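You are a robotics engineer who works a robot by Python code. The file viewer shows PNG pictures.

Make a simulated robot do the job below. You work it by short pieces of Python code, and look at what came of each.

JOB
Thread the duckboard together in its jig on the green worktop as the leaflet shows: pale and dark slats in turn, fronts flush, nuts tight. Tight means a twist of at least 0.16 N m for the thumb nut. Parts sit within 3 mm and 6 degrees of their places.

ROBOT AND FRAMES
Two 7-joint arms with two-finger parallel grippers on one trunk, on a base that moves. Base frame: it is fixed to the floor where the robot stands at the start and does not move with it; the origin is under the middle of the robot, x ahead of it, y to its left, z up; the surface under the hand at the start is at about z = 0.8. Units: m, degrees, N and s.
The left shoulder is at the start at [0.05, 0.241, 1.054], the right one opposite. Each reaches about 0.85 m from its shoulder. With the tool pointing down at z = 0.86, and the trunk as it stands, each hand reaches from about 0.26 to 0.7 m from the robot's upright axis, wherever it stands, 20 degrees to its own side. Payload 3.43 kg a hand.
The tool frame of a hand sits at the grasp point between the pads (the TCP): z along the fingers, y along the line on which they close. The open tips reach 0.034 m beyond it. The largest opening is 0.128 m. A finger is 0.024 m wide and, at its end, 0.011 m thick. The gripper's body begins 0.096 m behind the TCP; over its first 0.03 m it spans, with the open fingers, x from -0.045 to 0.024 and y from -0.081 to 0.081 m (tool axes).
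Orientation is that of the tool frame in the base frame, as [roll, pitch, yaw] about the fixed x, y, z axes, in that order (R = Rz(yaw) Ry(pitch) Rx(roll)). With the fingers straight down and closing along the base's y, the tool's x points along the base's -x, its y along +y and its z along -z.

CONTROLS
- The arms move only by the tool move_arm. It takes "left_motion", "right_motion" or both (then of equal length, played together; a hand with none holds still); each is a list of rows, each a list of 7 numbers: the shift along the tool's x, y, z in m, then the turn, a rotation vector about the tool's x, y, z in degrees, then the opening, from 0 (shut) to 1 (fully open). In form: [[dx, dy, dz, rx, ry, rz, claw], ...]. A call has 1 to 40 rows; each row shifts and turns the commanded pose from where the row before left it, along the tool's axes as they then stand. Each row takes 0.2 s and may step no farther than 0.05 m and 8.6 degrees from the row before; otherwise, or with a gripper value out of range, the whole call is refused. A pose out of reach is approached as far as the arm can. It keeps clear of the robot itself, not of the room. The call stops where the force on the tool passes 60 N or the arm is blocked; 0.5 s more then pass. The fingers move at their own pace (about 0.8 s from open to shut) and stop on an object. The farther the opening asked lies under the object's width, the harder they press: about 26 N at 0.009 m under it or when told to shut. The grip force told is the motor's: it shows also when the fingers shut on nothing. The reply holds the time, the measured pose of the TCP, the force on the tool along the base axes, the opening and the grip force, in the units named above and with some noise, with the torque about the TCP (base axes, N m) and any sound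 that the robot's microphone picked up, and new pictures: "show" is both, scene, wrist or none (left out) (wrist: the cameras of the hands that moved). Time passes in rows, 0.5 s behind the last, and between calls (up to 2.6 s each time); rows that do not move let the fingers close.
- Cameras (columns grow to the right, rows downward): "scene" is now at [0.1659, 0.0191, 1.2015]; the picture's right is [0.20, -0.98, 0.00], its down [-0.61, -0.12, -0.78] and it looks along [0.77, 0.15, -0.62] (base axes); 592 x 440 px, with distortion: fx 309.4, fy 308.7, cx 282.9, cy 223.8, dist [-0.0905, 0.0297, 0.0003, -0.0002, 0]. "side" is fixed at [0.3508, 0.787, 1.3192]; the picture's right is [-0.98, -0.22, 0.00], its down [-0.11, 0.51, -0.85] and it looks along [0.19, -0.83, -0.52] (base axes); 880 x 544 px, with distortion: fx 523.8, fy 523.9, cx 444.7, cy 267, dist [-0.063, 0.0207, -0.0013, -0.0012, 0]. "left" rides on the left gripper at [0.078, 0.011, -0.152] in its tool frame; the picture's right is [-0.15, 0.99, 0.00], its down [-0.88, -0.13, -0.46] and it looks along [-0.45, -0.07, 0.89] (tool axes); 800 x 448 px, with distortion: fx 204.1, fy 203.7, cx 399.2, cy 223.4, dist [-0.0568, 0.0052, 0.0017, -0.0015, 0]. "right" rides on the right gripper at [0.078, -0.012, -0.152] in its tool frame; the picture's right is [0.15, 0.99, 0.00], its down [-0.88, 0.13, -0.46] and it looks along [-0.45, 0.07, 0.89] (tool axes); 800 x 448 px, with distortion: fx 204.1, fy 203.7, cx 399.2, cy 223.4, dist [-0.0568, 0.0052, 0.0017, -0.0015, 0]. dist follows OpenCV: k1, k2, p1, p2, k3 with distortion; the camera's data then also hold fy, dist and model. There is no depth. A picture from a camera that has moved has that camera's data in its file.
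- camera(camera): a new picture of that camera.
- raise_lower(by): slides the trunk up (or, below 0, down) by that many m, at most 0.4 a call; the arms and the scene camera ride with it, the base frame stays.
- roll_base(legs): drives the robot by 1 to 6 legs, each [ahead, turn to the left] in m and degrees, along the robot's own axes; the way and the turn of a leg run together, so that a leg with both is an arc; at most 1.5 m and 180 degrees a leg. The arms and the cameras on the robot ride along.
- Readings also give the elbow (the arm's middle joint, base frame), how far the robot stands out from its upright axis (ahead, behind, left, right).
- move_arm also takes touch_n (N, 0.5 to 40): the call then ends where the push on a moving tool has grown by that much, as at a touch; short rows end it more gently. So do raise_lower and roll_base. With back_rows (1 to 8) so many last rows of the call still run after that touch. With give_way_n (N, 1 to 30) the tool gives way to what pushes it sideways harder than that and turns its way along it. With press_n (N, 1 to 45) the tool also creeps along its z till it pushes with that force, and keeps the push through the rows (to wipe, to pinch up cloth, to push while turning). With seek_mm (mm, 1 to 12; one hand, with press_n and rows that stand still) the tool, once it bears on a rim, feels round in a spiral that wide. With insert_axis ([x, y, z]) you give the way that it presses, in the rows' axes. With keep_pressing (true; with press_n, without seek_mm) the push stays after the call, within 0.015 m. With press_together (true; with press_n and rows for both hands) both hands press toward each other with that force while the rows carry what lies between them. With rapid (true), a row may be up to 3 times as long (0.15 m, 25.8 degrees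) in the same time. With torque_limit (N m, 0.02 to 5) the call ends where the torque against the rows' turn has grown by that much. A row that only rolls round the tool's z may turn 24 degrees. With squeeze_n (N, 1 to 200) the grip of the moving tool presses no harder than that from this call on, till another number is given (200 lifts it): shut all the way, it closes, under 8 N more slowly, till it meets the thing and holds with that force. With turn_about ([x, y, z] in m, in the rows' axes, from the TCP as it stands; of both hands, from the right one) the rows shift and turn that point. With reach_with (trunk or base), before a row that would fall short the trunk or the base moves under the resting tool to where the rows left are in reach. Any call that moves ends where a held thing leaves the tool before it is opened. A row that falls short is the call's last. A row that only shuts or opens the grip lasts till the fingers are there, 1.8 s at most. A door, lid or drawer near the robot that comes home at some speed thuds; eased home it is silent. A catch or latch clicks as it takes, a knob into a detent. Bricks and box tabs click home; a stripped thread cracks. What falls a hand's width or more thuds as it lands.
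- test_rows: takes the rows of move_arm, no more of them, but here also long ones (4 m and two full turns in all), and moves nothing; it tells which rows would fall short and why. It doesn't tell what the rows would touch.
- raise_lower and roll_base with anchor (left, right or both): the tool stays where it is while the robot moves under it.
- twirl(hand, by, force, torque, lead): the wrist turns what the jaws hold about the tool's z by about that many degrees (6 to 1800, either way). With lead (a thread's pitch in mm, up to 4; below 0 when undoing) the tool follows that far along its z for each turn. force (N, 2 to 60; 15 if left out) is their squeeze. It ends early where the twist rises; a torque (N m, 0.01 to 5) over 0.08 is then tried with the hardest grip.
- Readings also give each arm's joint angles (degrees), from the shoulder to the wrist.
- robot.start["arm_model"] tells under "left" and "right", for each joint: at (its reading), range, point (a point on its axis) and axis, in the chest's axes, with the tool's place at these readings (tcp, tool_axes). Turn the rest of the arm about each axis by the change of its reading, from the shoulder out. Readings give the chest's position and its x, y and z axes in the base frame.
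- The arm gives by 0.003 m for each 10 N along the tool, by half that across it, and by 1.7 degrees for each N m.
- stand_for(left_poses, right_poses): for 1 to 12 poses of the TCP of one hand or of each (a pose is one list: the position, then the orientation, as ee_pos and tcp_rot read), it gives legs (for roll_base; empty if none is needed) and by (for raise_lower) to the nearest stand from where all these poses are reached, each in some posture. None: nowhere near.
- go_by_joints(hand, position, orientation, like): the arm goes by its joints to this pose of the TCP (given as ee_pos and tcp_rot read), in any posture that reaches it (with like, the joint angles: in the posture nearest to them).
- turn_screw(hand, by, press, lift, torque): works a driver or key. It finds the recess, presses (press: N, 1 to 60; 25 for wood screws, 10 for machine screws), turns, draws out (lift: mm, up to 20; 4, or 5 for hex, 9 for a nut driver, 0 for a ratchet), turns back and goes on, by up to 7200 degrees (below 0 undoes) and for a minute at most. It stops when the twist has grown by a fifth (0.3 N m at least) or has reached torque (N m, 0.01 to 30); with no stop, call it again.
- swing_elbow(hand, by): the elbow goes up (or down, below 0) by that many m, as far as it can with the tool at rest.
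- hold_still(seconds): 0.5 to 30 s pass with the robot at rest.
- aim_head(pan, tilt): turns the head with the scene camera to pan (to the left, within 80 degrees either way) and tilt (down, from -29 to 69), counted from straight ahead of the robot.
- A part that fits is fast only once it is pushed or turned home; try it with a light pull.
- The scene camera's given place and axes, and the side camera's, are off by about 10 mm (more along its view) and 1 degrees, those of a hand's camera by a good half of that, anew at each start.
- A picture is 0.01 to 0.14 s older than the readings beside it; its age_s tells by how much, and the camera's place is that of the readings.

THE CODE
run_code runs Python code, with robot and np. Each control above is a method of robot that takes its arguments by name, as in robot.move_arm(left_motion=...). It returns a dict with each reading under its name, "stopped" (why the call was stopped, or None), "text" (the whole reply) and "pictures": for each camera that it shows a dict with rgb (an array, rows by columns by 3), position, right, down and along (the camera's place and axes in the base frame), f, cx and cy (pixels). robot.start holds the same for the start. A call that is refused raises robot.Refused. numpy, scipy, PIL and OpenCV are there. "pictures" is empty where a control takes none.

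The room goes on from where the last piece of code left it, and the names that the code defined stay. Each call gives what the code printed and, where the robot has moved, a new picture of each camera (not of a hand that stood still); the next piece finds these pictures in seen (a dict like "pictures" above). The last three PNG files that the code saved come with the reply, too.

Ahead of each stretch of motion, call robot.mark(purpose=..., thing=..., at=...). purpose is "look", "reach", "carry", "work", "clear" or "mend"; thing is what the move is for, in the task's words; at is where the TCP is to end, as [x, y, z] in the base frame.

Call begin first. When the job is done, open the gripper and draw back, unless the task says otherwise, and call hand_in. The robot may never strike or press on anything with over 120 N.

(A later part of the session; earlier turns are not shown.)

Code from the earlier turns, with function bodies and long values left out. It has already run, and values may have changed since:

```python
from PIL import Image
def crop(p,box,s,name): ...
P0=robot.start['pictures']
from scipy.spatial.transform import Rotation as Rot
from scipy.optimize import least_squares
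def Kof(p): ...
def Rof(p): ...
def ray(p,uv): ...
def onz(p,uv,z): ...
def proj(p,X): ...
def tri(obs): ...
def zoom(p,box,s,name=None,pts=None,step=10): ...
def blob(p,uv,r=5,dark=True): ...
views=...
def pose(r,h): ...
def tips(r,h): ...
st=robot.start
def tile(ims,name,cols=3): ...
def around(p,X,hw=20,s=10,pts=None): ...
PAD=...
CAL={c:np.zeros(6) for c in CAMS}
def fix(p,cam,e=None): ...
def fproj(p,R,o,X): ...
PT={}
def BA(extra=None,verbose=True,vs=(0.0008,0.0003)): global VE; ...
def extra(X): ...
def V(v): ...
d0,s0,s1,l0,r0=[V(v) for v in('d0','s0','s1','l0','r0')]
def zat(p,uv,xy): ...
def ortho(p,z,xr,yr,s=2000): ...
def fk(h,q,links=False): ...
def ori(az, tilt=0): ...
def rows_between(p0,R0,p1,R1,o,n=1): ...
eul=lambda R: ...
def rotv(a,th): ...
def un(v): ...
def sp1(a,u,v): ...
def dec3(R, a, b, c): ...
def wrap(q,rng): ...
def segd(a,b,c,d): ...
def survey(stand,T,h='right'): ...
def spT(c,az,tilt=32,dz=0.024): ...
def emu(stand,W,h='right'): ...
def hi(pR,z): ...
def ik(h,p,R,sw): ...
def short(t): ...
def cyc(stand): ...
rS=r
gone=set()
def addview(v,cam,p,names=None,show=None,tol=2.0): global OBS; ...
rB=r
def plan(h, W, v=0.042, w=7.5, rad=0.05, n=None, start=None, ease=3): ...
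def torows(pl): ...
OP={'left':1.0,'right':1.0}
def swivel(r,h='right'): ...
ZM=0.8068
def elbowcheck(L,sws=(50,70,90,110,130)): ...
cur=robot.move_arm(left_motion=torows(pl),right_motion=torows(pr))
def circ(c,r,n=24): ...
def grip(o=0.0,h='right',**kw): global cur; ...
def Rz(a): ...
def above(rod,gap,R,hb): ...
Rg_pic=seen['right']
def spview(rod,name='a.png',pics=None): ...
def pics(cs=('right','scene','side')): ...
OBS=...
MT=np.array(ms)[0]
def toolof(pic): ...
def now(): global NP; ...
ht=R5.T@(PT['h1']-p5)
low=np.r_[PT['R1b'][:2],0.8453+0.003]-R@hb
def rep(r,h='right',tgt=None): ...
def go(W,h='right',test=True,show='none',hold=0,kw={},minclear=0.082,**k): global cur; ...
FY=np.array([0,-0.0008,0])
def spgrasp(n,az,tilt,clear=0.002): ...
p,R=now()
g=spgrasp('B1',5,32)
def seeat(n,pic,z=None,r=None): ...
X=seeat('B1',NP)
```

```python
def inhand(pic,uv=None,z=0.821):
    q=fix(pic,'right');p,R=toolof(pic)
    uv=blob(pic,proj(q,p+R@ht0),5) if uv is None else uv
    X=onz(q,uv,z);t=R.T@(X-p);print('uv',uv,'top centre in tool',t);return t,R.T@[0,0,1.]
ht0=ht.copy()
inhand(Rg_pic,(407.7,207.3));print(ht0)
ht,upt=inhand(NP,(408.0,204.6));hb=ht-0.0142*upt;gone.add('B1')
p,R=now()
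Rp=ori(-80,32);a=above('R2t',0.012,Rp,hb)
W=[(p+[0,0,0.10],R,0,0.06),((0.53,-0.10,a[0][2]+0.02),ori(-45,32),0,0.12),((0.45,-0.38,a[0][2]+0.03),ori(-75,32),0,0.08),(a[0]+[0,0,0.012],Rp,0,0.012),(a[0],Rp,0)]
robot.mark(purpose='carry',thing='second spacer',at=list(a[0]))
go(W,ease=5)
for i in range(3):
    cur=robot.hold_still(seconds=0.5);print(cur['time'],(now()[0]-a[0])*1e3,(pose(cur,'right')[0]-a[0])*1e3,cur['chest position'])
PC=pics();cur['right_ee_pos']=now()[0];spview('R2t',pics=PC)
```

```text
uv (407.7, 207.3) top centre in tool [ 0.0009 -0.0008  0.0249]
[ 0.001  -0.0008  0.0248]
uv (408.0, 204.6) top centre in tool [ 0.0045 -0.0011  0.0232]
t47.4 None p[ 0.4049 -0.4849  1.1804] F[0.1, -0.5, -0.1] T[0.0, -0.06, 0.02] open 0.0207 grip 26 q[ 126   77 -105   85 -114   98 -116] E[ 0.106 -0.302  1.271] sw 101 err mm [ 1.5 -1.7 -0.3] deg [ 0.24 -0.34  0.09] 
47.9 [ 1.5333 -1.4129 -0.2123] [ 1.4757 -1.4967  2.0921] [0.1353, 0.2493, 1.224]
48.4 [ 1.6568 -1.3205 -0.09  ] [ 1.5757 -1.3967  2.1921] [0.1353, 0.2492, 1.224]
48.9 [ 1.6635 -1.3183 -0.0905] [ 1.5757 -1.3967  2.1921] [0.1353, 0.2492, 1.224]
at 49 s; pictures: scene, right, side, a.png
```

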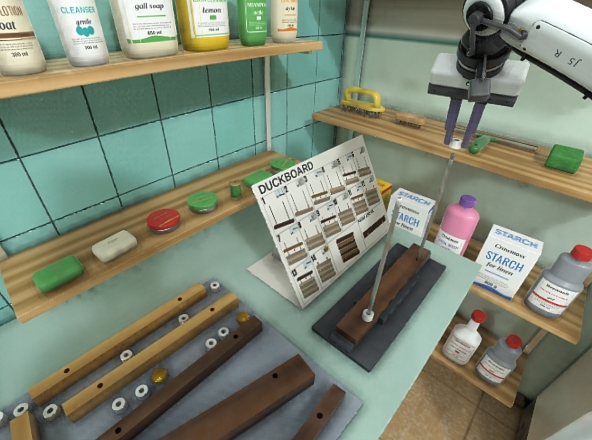

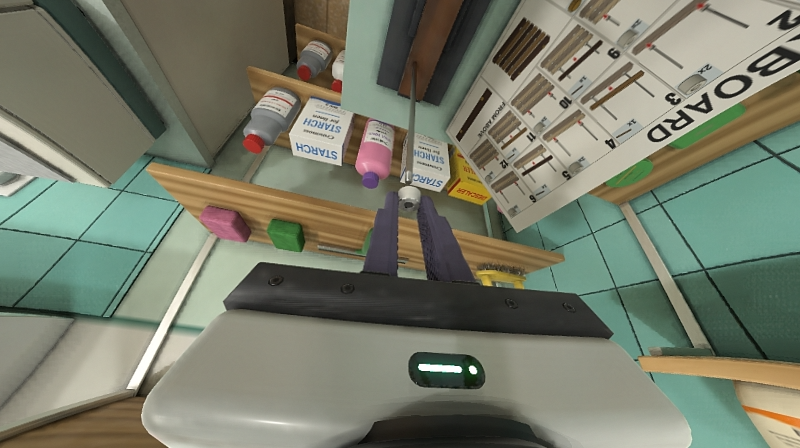

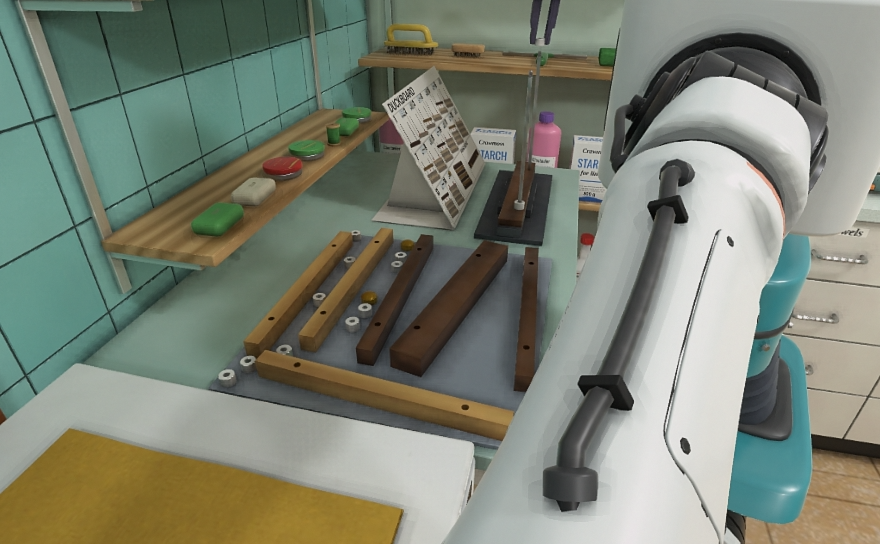

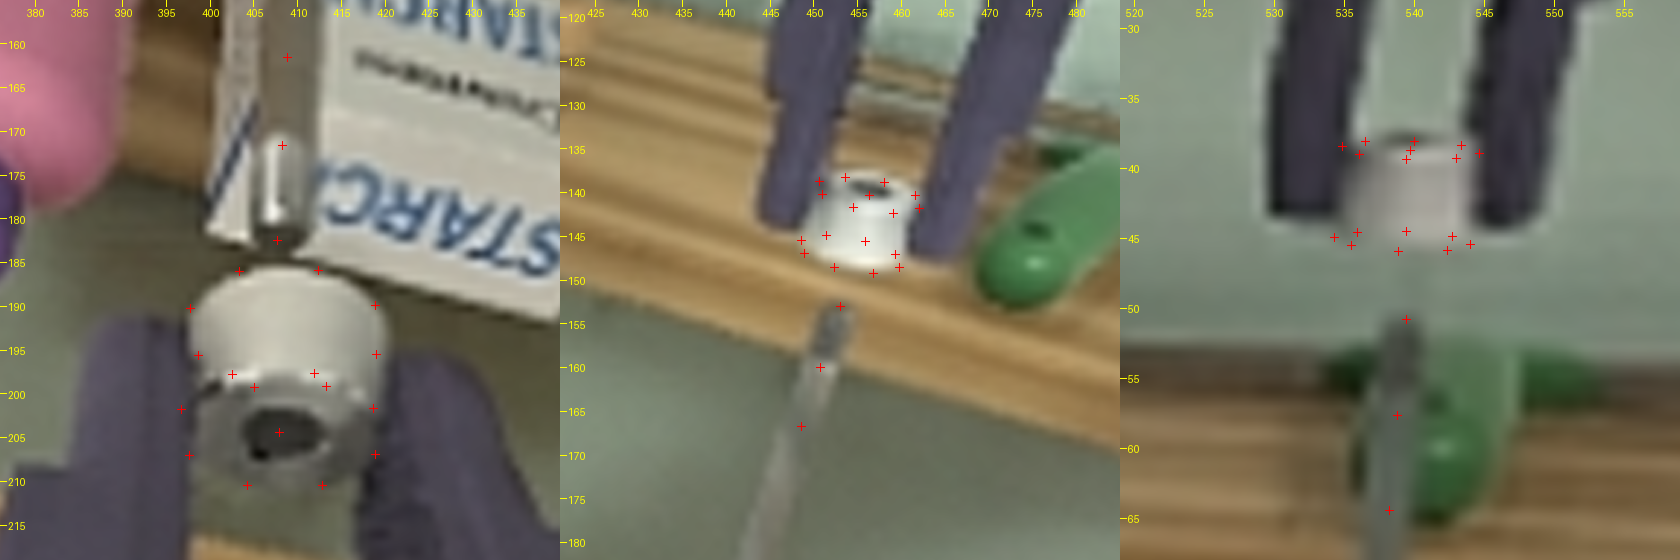

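```python
def relmeasure(PC,rod,sp_uv,rod_uv):
    Q=[fix(PC[c],c) for c in('right','scene','side')]
    def t(uvs):
        ob=[(q,np.array(u)) for q,u in zip(Q,uvs) if u is not None]
        X0=tri(ob)[0];s=least_squares(lambda X:np.concatenate([proj(q,X)-u for q,u in ob]),X0,x_scale=0.001);return s.x,s.fun.round(1)
    A,ea=t(sp_uv);B,eb=t(rod_uv);print('part',A,ea,'rod',B,eb,'map rod',PT[rod],'corr mm',((B-A)*1e3).round(1));return A,B
A,B=relmeasure(PC,'R2t',[(408.1,204.5),(456.5,139.6),(539.7,37.7)],[(407.7,182.3),(452.8,153.6),(539.2,50.8)])
p,R=now();print('pred',p+R@ht)
addview('r7','right',PC['right']);addview('s7','scene',PC['scene'])
OBS+=[('R2t','r7',np.array([407.7,182.3]),0.3),('R2t','s7',np.array([452.8,153.6]),0.4)]
BA(extra,verbose=False);print(PT['R2t'],PT['R1t'],PT['R2b'],PT['R1b'])
```

```text
part [ 0.405  -0.4902  1.1606] [0.1 0.1 0.  0.  0.3 0.1] rod [ 0.404  -0.4923  1.1318] [ 0.1 -0.   0.1 -0.3  0.1  0.3] map rod [ 0.4038 -0.4919  1.1325] corr mm [ -1.   -2.1 -28.8]
pred [ 0.4056 -0.493   1.1586]
r7 []
s7 [('D1b', [0.1, 0.1]), ('D2a', [-0.0, 0.1]), ('D2b', [0.1, 0.0]), ('P1a', [0.1, -0.0]), ('P1b', [-0.1, 0.1]), ('P2a', [0.1, -0.1]), ('P2b', [0.1, 0.0]), ('Wb', [-0.0, -0.1]), ('A2', [0.3, 0.3]), ('A3', [0.2, -0.2]), ('A4', [0.1, 0.1]), ('A6', [-0.4, -0.4]), ('B2', [-0.1, 0.0]), ('B3', [0.0, -0.0]), ('B5', [0.0, -0.0]), ('B6', [-0.2, -0.0])]
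[ 0.404  -0.4922  1.1321] [ 0.4066 -0.252   1.1325] [ 0.4027 -0.4927  0.8456] [ 0.407  -0.2525  0.8456]
at 49 s; pictures: none, as the robot has not moved
```

```python
def tipsP(p,R,o,dy=-0.0008):
    T=np.array([[sx*0.0115,dy+sy*(o/2+t),0.034] for sy in(-1,1) for t in(0,0.011) for sx in(-1,1)]);return p+T@R.T
p,R=now();T=tipsP(p,R,0.0207)
p5,R5=toolof(views['r5'][1]);T5=tipsP(p5,R5,0.0207)
ims=[around(fix(PC['scene'],'scene'),T,hw=16,s=16),around(fix(PC['side'],'side'),T,hw=16,s=16),around(fix(PC['right'],'right'),T,hw=32,s=8),
around(fix(views['s5'][1],'scene'),T5,hw=20,s=12.8),around(fix(PC['right'],'right'),PT['R2b'],hw=16,s=16),around(fix(PC['right'],'right'),tri([(d0,(434,66)),(l0,(28.5,400.5))])[0],hw=16,s=16)]
tile(ims,'a.png',3)
```

```text
at 49 s; pictures: a.png
```

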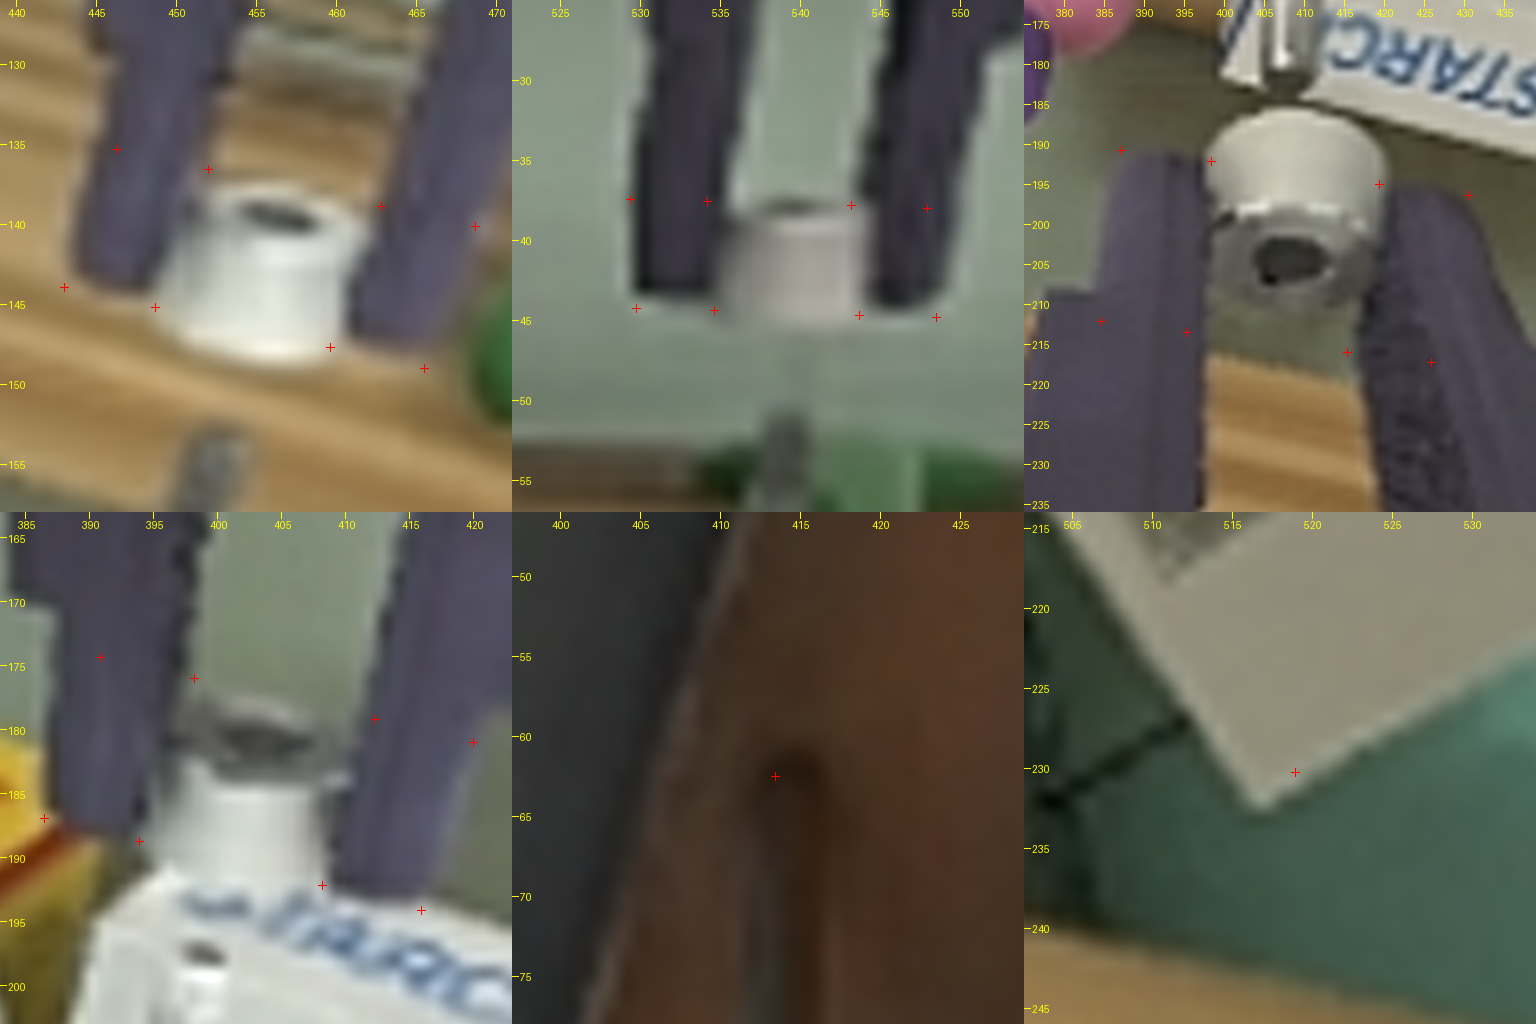

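```python
p,R=now();d=np.array([-0.0012,-0.0008,0])
go([(p+d+[0,0,-0.005],R,0,0.001),(p+d+[0,0,-0.035],R,0)],v=0.003,ease=1,kw=dict(touch_n=3))
def spview(rod,name='a.png',pics=None):
    p,R=toolof(pics['right']);up=R@upt;b=p+R@hb
    ims=[]
    for c in('right','scene','side'):
        q=fix(pics[c],c)
        pts=np.r_[circ(b+up*0.014,0.011,8),circ(b,0.011,8),[b+up*0.014],[PT[rod]],[PT[rod]-[0,0,0.015]],[PT[rod]-[0,0,0.03]]]
        hw={'right':28,'scene':24,'side':16}[c]
        ims.append(around(q,(b+PT[rod])/2,hw=hw,s=560/hw/2,pts=pts))
    tile(ims,name,3)
PC=pics();spview('R2t',pics=PC)
```

```text
t50.8 stopped in row 7 (right hand): the force on the tool changed by as much as was asked; the commanded pose now lies on the row's line, as far along as the tool got p[ 0.4046 -0.4854  1.1693] F[-0.8, 0.0, -0.1] T[0.09, 0.02, 0.03] open 0.0207 grip 26 q[ 125   78 -105   86 -114   97 -115] E[ 0.104 -0.303  1.267] sw 100 err mm [ 0.7 -0.1 23.7] deg [ 0.06 -0.02  0.03] ["stopped in row 7 (right hand): the force on the tool changed by as much as was asked; the commanded pose now lies on the row's line, as far along as the tool got"]
at 51 s; pictures: scene, right, side, a.png
```

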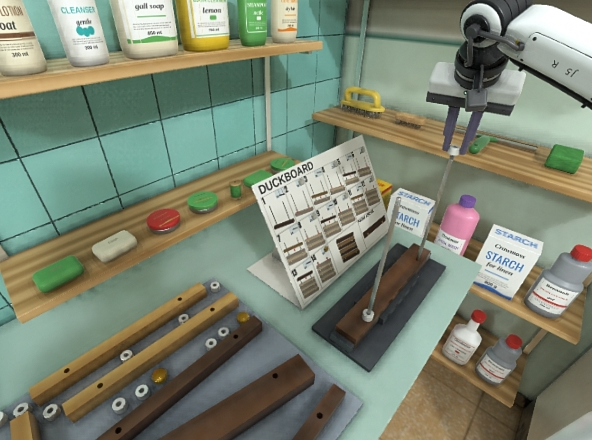

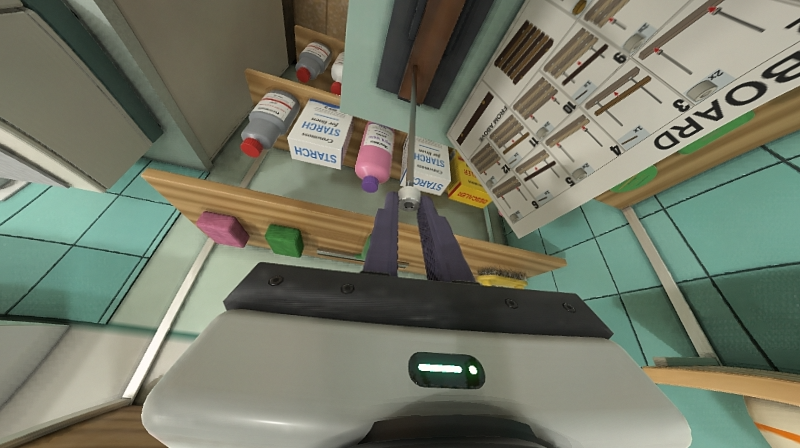

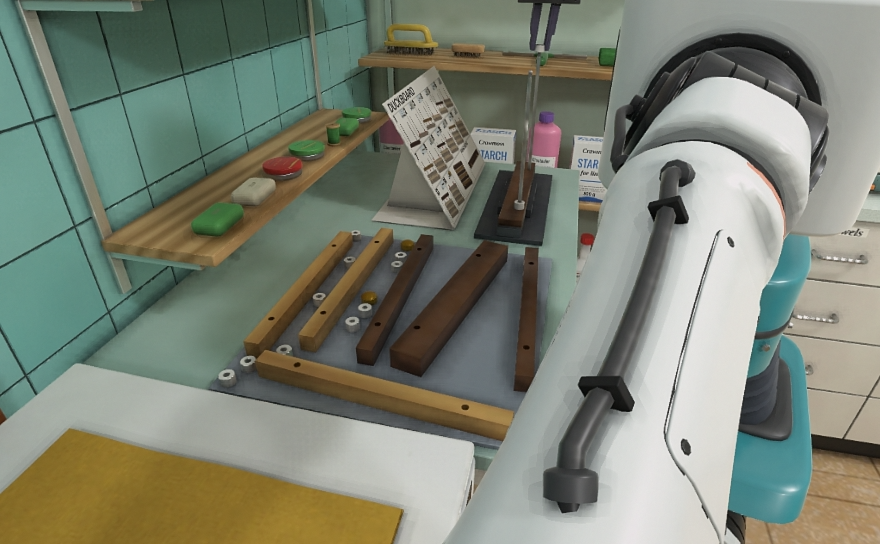

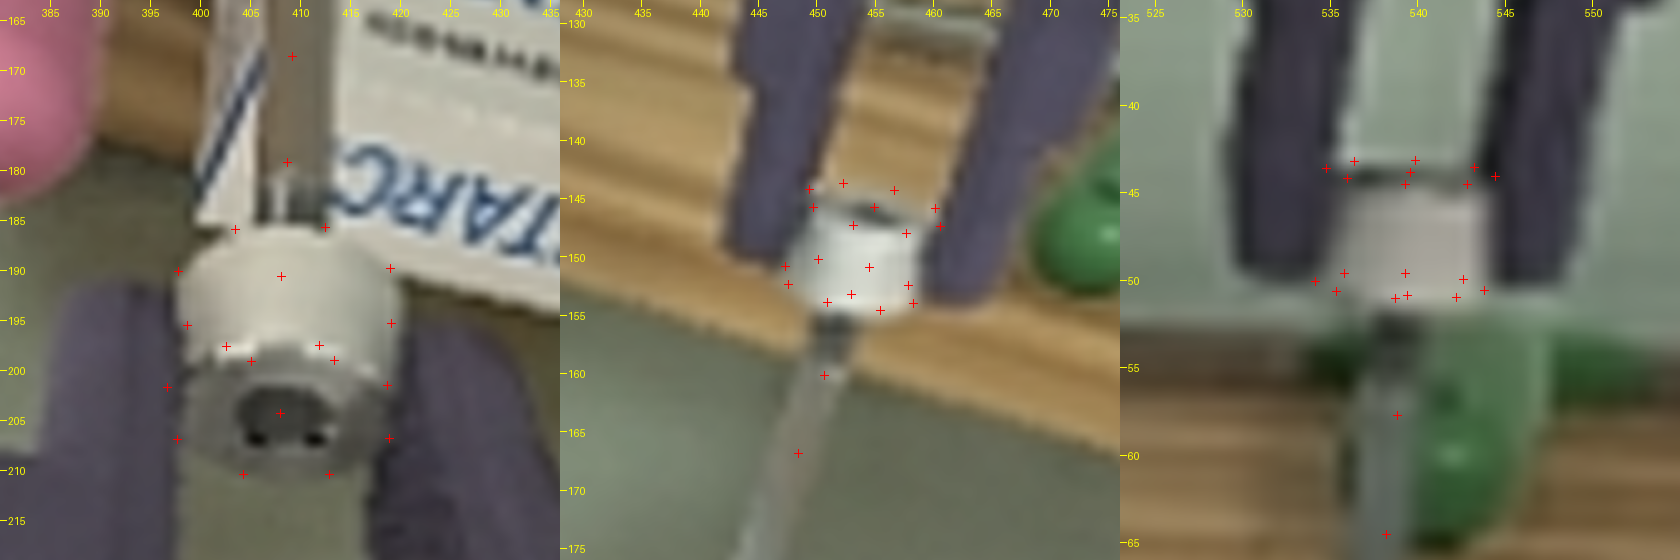

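```python
print(pose(cur,'right')[0],toolof(PC['right'])[0],[PC[c]['age_s'] for c in PC])
PCa=PC
PC=pics();print(toolof(PC['right'])[0],[PC[c]['age_s'] for c in PC]);spview('R2t',pics=PC)
cur=robot.hold_still(seconds=0.5);rep(cur);print(pose(cur,'right')[0])
PC=pics();spview('R2t','b.png',pics=PC)
```

```text
[ 0.4038 -0.4842  1.1688] [ 0.4046 -0.4854  1.1693] [0.029, 0.045, 0.062]
[ 0.4046 -0.4854  1.1693] [0.029, 0.045, 0.062]
t51.3 None p[ 0.4046 -0.4855  1.1694] F[-0.3, 1.4, 1.2] T[0.03, -0.01, -0.01] open 0.0207 grip 26 q[ 125   78 -105   86 -114   97 -115] E[ 0.104 -0.303  1.267] sw 100 
[ 0.4039 -0.4843  1.1689]
at 51 s; pictures: scene, side, a.png, b.png
```

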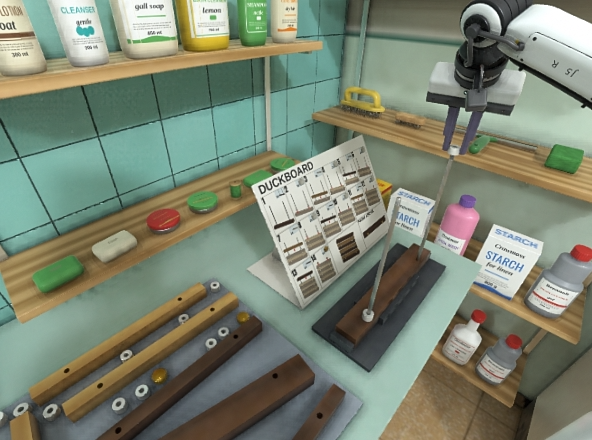

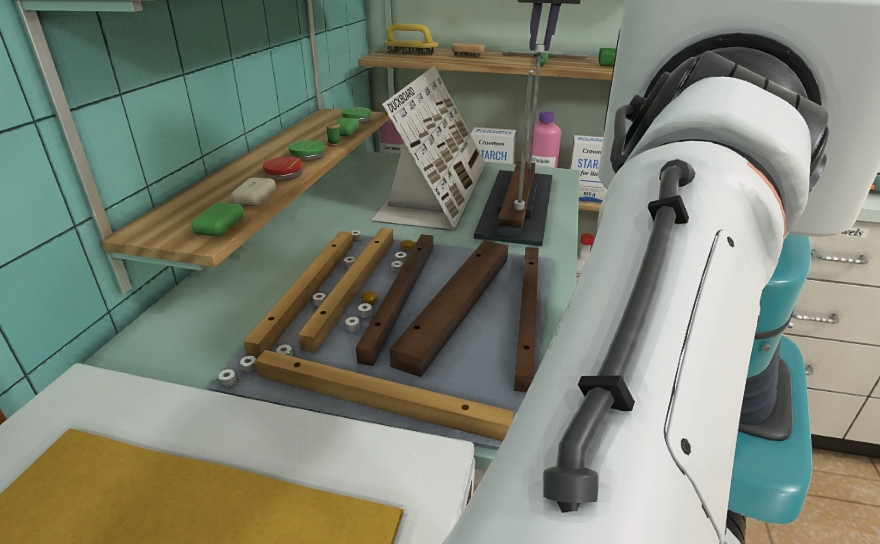

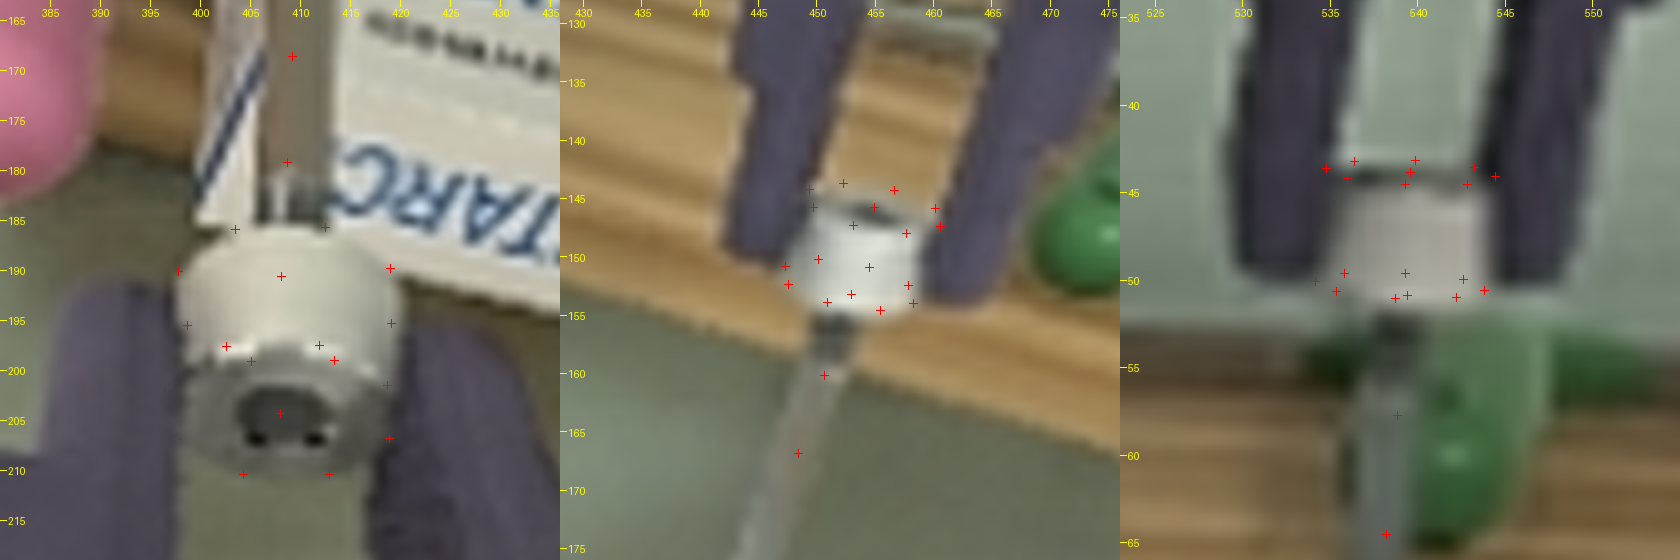

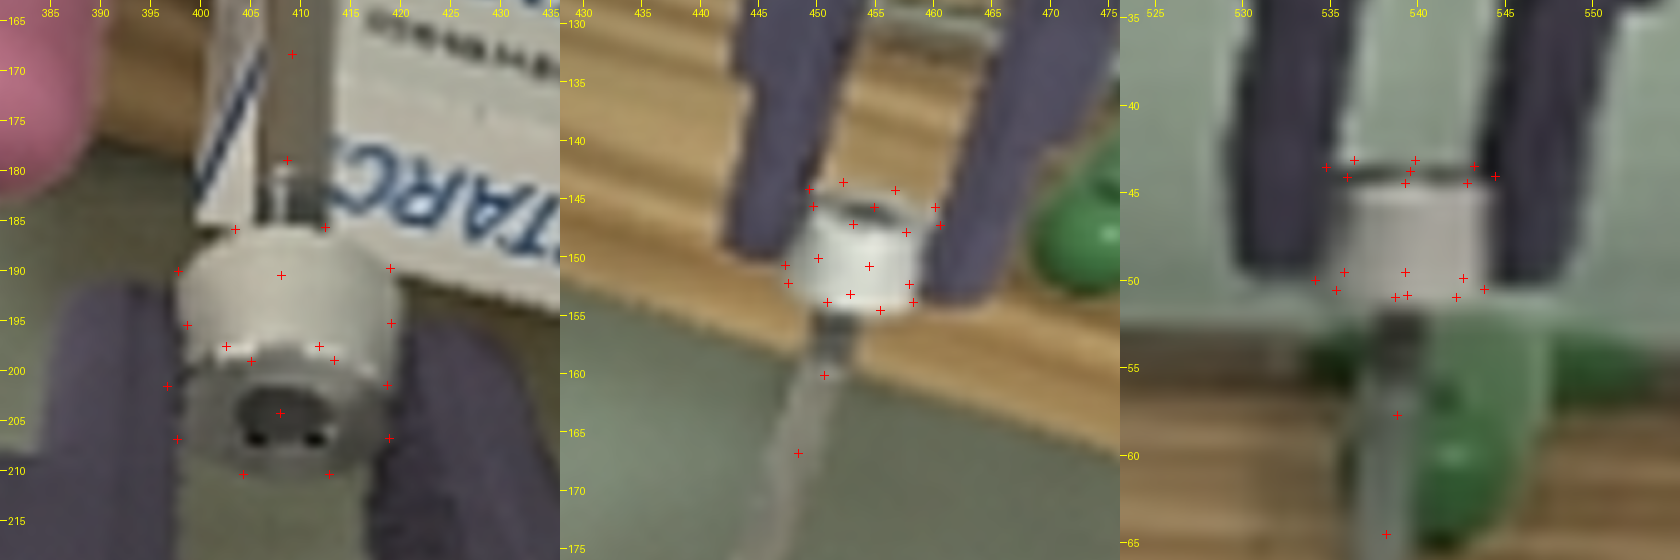

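```python
def recam(pic,p,R,M):
    q=dict(pic);q['position']=p+R@M[:3];q['right'],q['down'],q['along']=(R@Rot.from_rotvec(M[3:]).as_matrix()).T;return q
p,R=pose(st,'left');ML=np.r_[R.T@(P0['left']['position']-p),Rot.from_matrix(R.T@Rof(P0['left'])).as_rotvec()]
rv=lambda d:Rot.from_rotvec(np.radians(d)).as_matrix()
RD={'r0':pose(st,'right'),'r2':pose(rS,'right'),'r3':pose(rB,'right'),'r4':(np.array([0.607,0.0373,0.8975]),rv([-0.08,0.1,0.05])@ori(0,32)),
'r5':(np.array([0.4016,-0.2392,1.1829]),rv([0.03,0.27,-0.06])@ori(-75,32)),'r7':(a[0]+np.array([1.5757,-1.3967,2.1921])/1e3,toolof(views['r7'][1])[1]),
'l0':pose(st,'left'),'l2':pose(rS,'left'),'l3':pose(rB,'left')}
OBS=[o for o in OBS if o[1]!='r6']
for v in RD:
    if v[0]=='r':
        p,R=toolof(views[v][1]);print(v,((p-RD[v][0])*1e3).round(1),np.degrees(Rot.from_matrix(R@RD[v][1].T).as_rotvec()).round(2))
viewsA=dict(views);viewsB=dict(views)
for v in RD: viewsB[v]=(views[v][0],recam(views[v][1],*RD[v],MT if v[0]=='r' else ML))
PAD0=list(PAD)
def cost():
    return sum(min(9,np.sum(((proj(V(o[1]),PT[o[0]])-o[2])/o[3])**2)) for o in OBS if o[1][0] in 'rl'),sum(min(9,np.sum(((proj(V(o[1]),PT[o[0]])-o[2])/o[3])**2)) for o in OBS if o[1][0] not in 'rl')
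for nm,vv in(('camera data',viewsA),('TCP reading',viewsB)):
    views=vv;BA(extra,verbose=False,vs=(0.0002,0.00005));print(nm,cost(),PT['R1t'],PT['R2t'],CAL['right'])
```

```text
r0 [0. 0. 0.] [-0.  0.  0.]
r2 [ 0.4 -0.   0.3] [ 0.01  0.12 -0.05]
r3 [-0.5 -0.8 -1.2] [ 0.03  0.08 -0.  ]
r4 [-0.9  0.6  0.2] [ 0.14  0.09 -0.16]
r5 [1.7 0.2 0.3] [ 0.09 -0.15 -0.09]
r7 [ 0.1  0.1 -2.3] [0. 0. 0.]
camera data (np.float64(85.43510340918293), np.float64(44.041406834953776)) [ 0.4063 -0.2518  1.1334] [ 0.4032 -0.4907  1.1337] [-0.0138 -0.0031  0.0123 -0.0078  0.0008 -0.0018]
TCP reading (np.float64(100.91725828319798), np.float64(52.85707249248479)) [ 0.4057 -0.2515  1.133 ] [ 0.4047 -0.4952  1.1311] [-0.0118 -0.0056  0.0151 -0.0067  0.0011 -0.0024]
at 51 s; pictures: none, as the robot has not moved
```

```python
views=viewsA;BA(extra,verbose=False,vs=(0.001,0.0008))
def now():
    global NP
    NP=robot.camera(camera='right')['pictures']['right'];return pose(cur,'right')
p,R=now();d=np.array([0,0.0005,0])
go([(p+d+[0,0,-0.001],R,0,0.0),(p+d+[0,0,-0.022],R,0)],v=0.003,ease=1,kw=dict(touch_n=8),hold=3)
PC=pics();spview('R2t',pics=PC)
```

```text
t53.6 None p[ 0.4037 -0.485   1.1474] F[0.0, 2.5, 0.4] T[0.07, 0.01, 0.01] open 0.0205 grip 26 q[ 122   80 -105   88 -115   95 -114] E[ 0.099 -0.304  1.26 ] sw 99 err mm [-0.2 -1.2  0.5] deg [ 0.11 -0.07  0.05]
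at 54 s; pictures: scene, right, side, a.png
```

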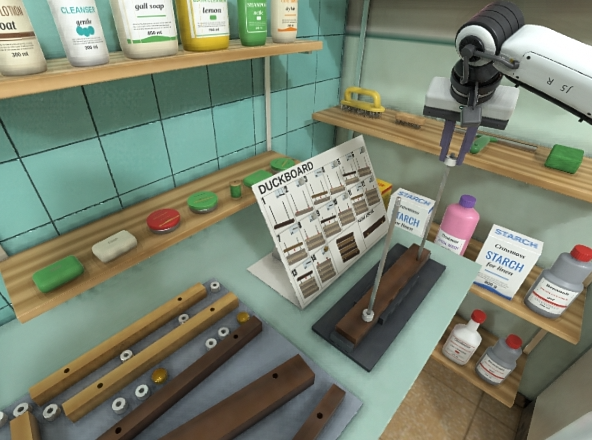

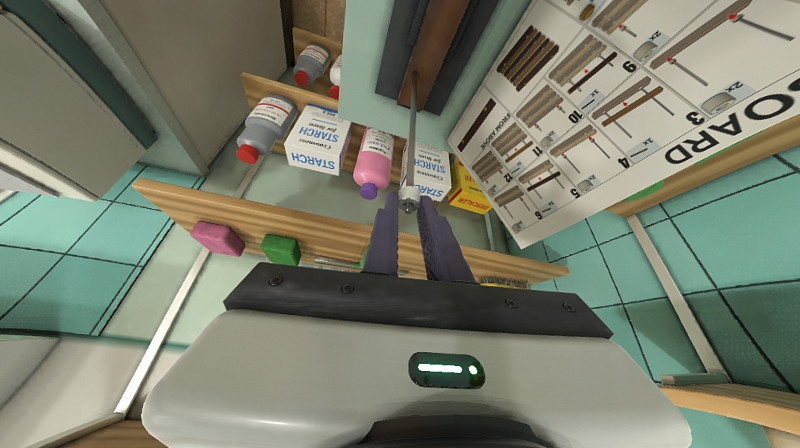

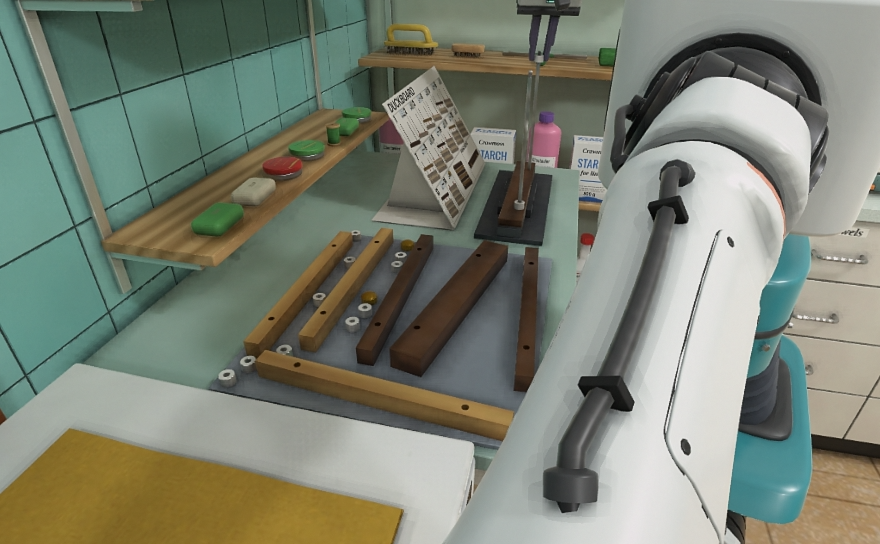

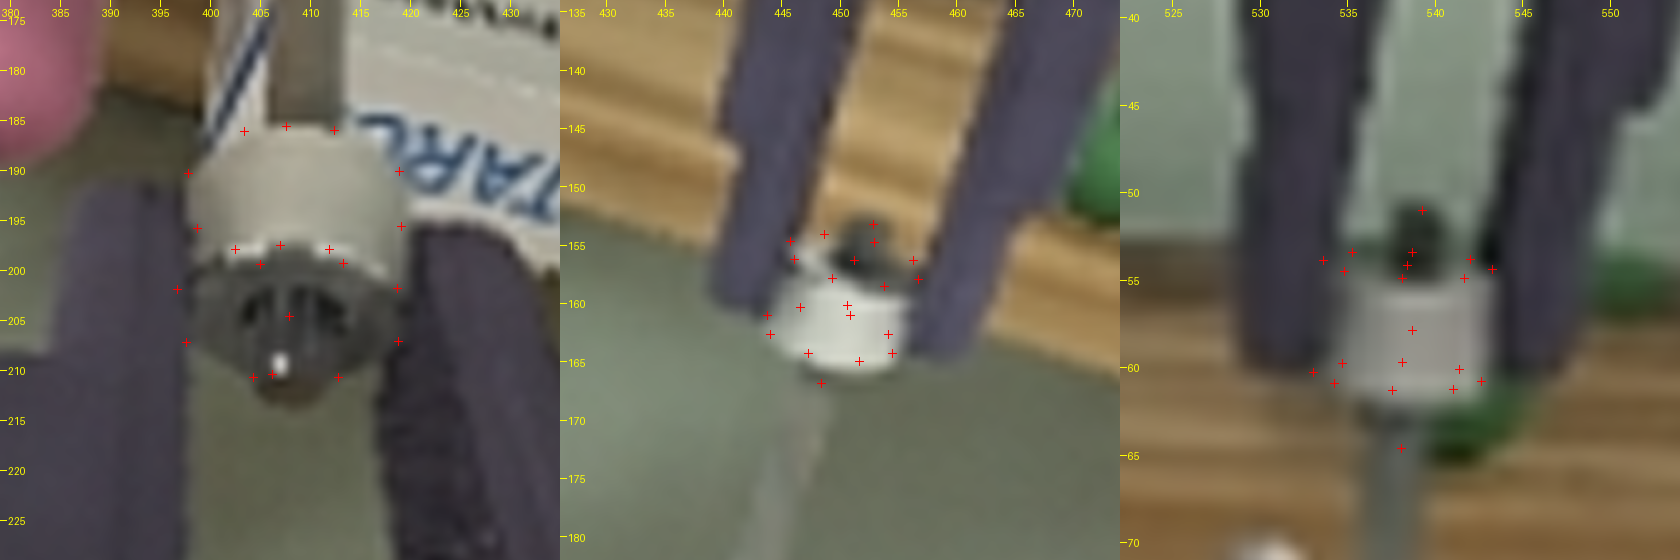

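```python
hb[1]=0
p,R=now();print('spacer at',p+R@hb)
R=ori(-80,32)
low=np.array([0.4028,-0.4922,0.8453+0.004])-R@hb
robot.mark(purpose='carry',thing='second spacer',at=list(low))
go([(p+[0,0.0015,-0.01],R,0,0.002),(low,R,0)],v=0.022,hold=2)
p,R=now();print('spacer at',p+R@hb)
```

```text
spacer at [ 0.4054 -0.4933  1.1111]
t56.9 None p[ 0.402  -0.4837  0.8855] F[1.6, 2.3, -1.1] T[0.09, -0.04, 0.01] open 0.0205 grip 26 q[  91   78 -118   87 -125   58  -89] E[ 0.117 -0.306  1.222] sw 69 err mm [ 0.7  0.  -0. ] deg [-0.15 -0.29  0.26] 
spacer at [ 0.4037 -0.4923  0.8493]
at 57 s; pictures: scene, right, side
```

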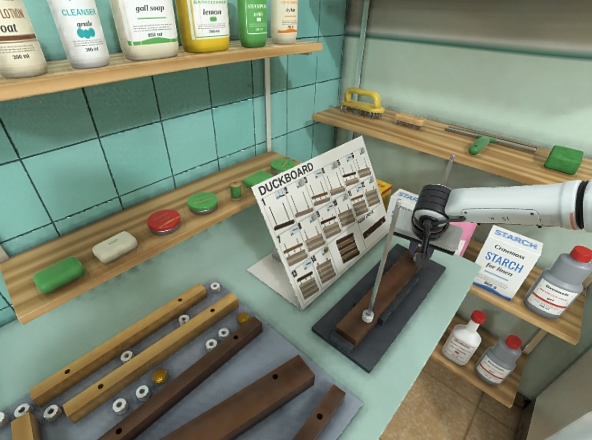

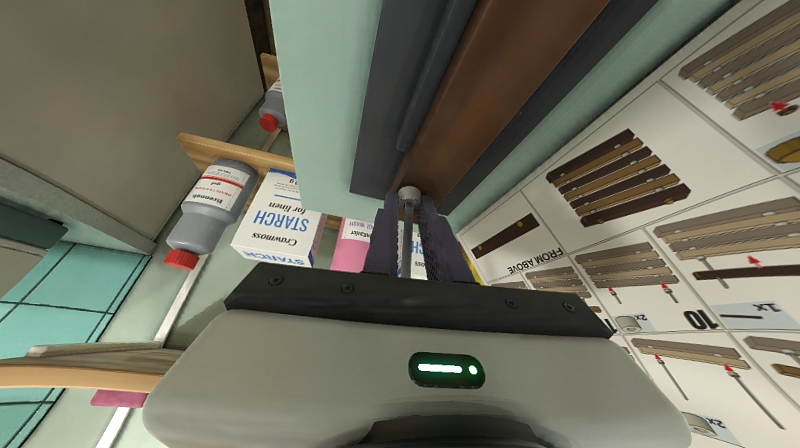

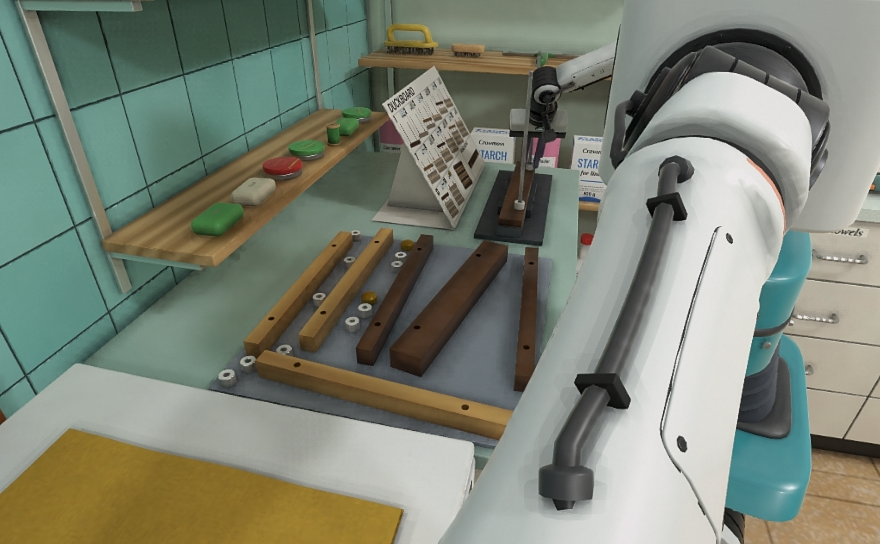

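```python
Image.fromarray(NP['rgb']).crop((440,0,800,400)).rotate(180).resize((1260,1400),Image.LANCZOS).save('a.png')
FY=np.zeros(3)
def slatgrasp(ha,hb_,off=0.015,zt=0.812,side=0.0):
    # camera toward hole ha; TCP 'off' from the middle toward hb_
    A,B=PT[ha],PT[hb_];u=un(np.r_[(B-A)[:2],0]);az=np.degrees(np.arctan2(u[1],u[0]));R=ori(az)
    return np.r_[((A+B)/2+u*off+R[:,1]*side)[:2],zt+0.034],R
p,R=now()
robot.mark(purpose='clear',thing='second spacer',at=[p[0],p[1]+0.03,1.2])
grip(0.27)
g=slatgrasp('P1a','P1b');print(g)
robot.mark(purpose='reach',thing='first pale slat',at=list(g[0]))
p,R=now()
W=[(p+[-0.003,0.022,0.04],R,0.27,0.02),(p+[0,0.025,0.31],ori(-82,28),0.3,0.04),((0.56,-0.22,1.2),ori(-88,15),0.35,0.1),(g[0]+[-0.01,-0.01,0.14],g[1],0.35,0.08),(g[0]+[0,0,0.045],g[1],0.35)]
go(W,ease=4,hold=1)
```

```text
t57.8 None p[ 0.4008 -0.4849  0.8859] F[0.1, 0.4, 0.0] T[0.01, 0.0, 0.01] open 0.0350 grip 0 q[  91   78 -118   87 -125   58  -89] E[ 0.117 -0.306  1.222] sw 69 
(array([0.6662, 0.0535, 0.846 ]), array([[ 0.0293,  0.9996,  0.    ],
       [ 0.9996, -0.0293,  0.    ],
       [ 0.    ,  0.    , -1.    ]]))
t63.7 None p[0.6672 0.0542 0.891 ] F[-0.2, -0.1, 0.1] T[-0.02, 0.0, -0.03] open 0.0446 grip 0 q[  86    5 -104   54  -85   76  -55] E[ 0.413 -0.087  1.198] sw 79 err mm [ 1.   0.7 -0. ] deg [-0.09  0.3  -0.02]
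at 64 s; pictures: scene, right, side, a.png
```

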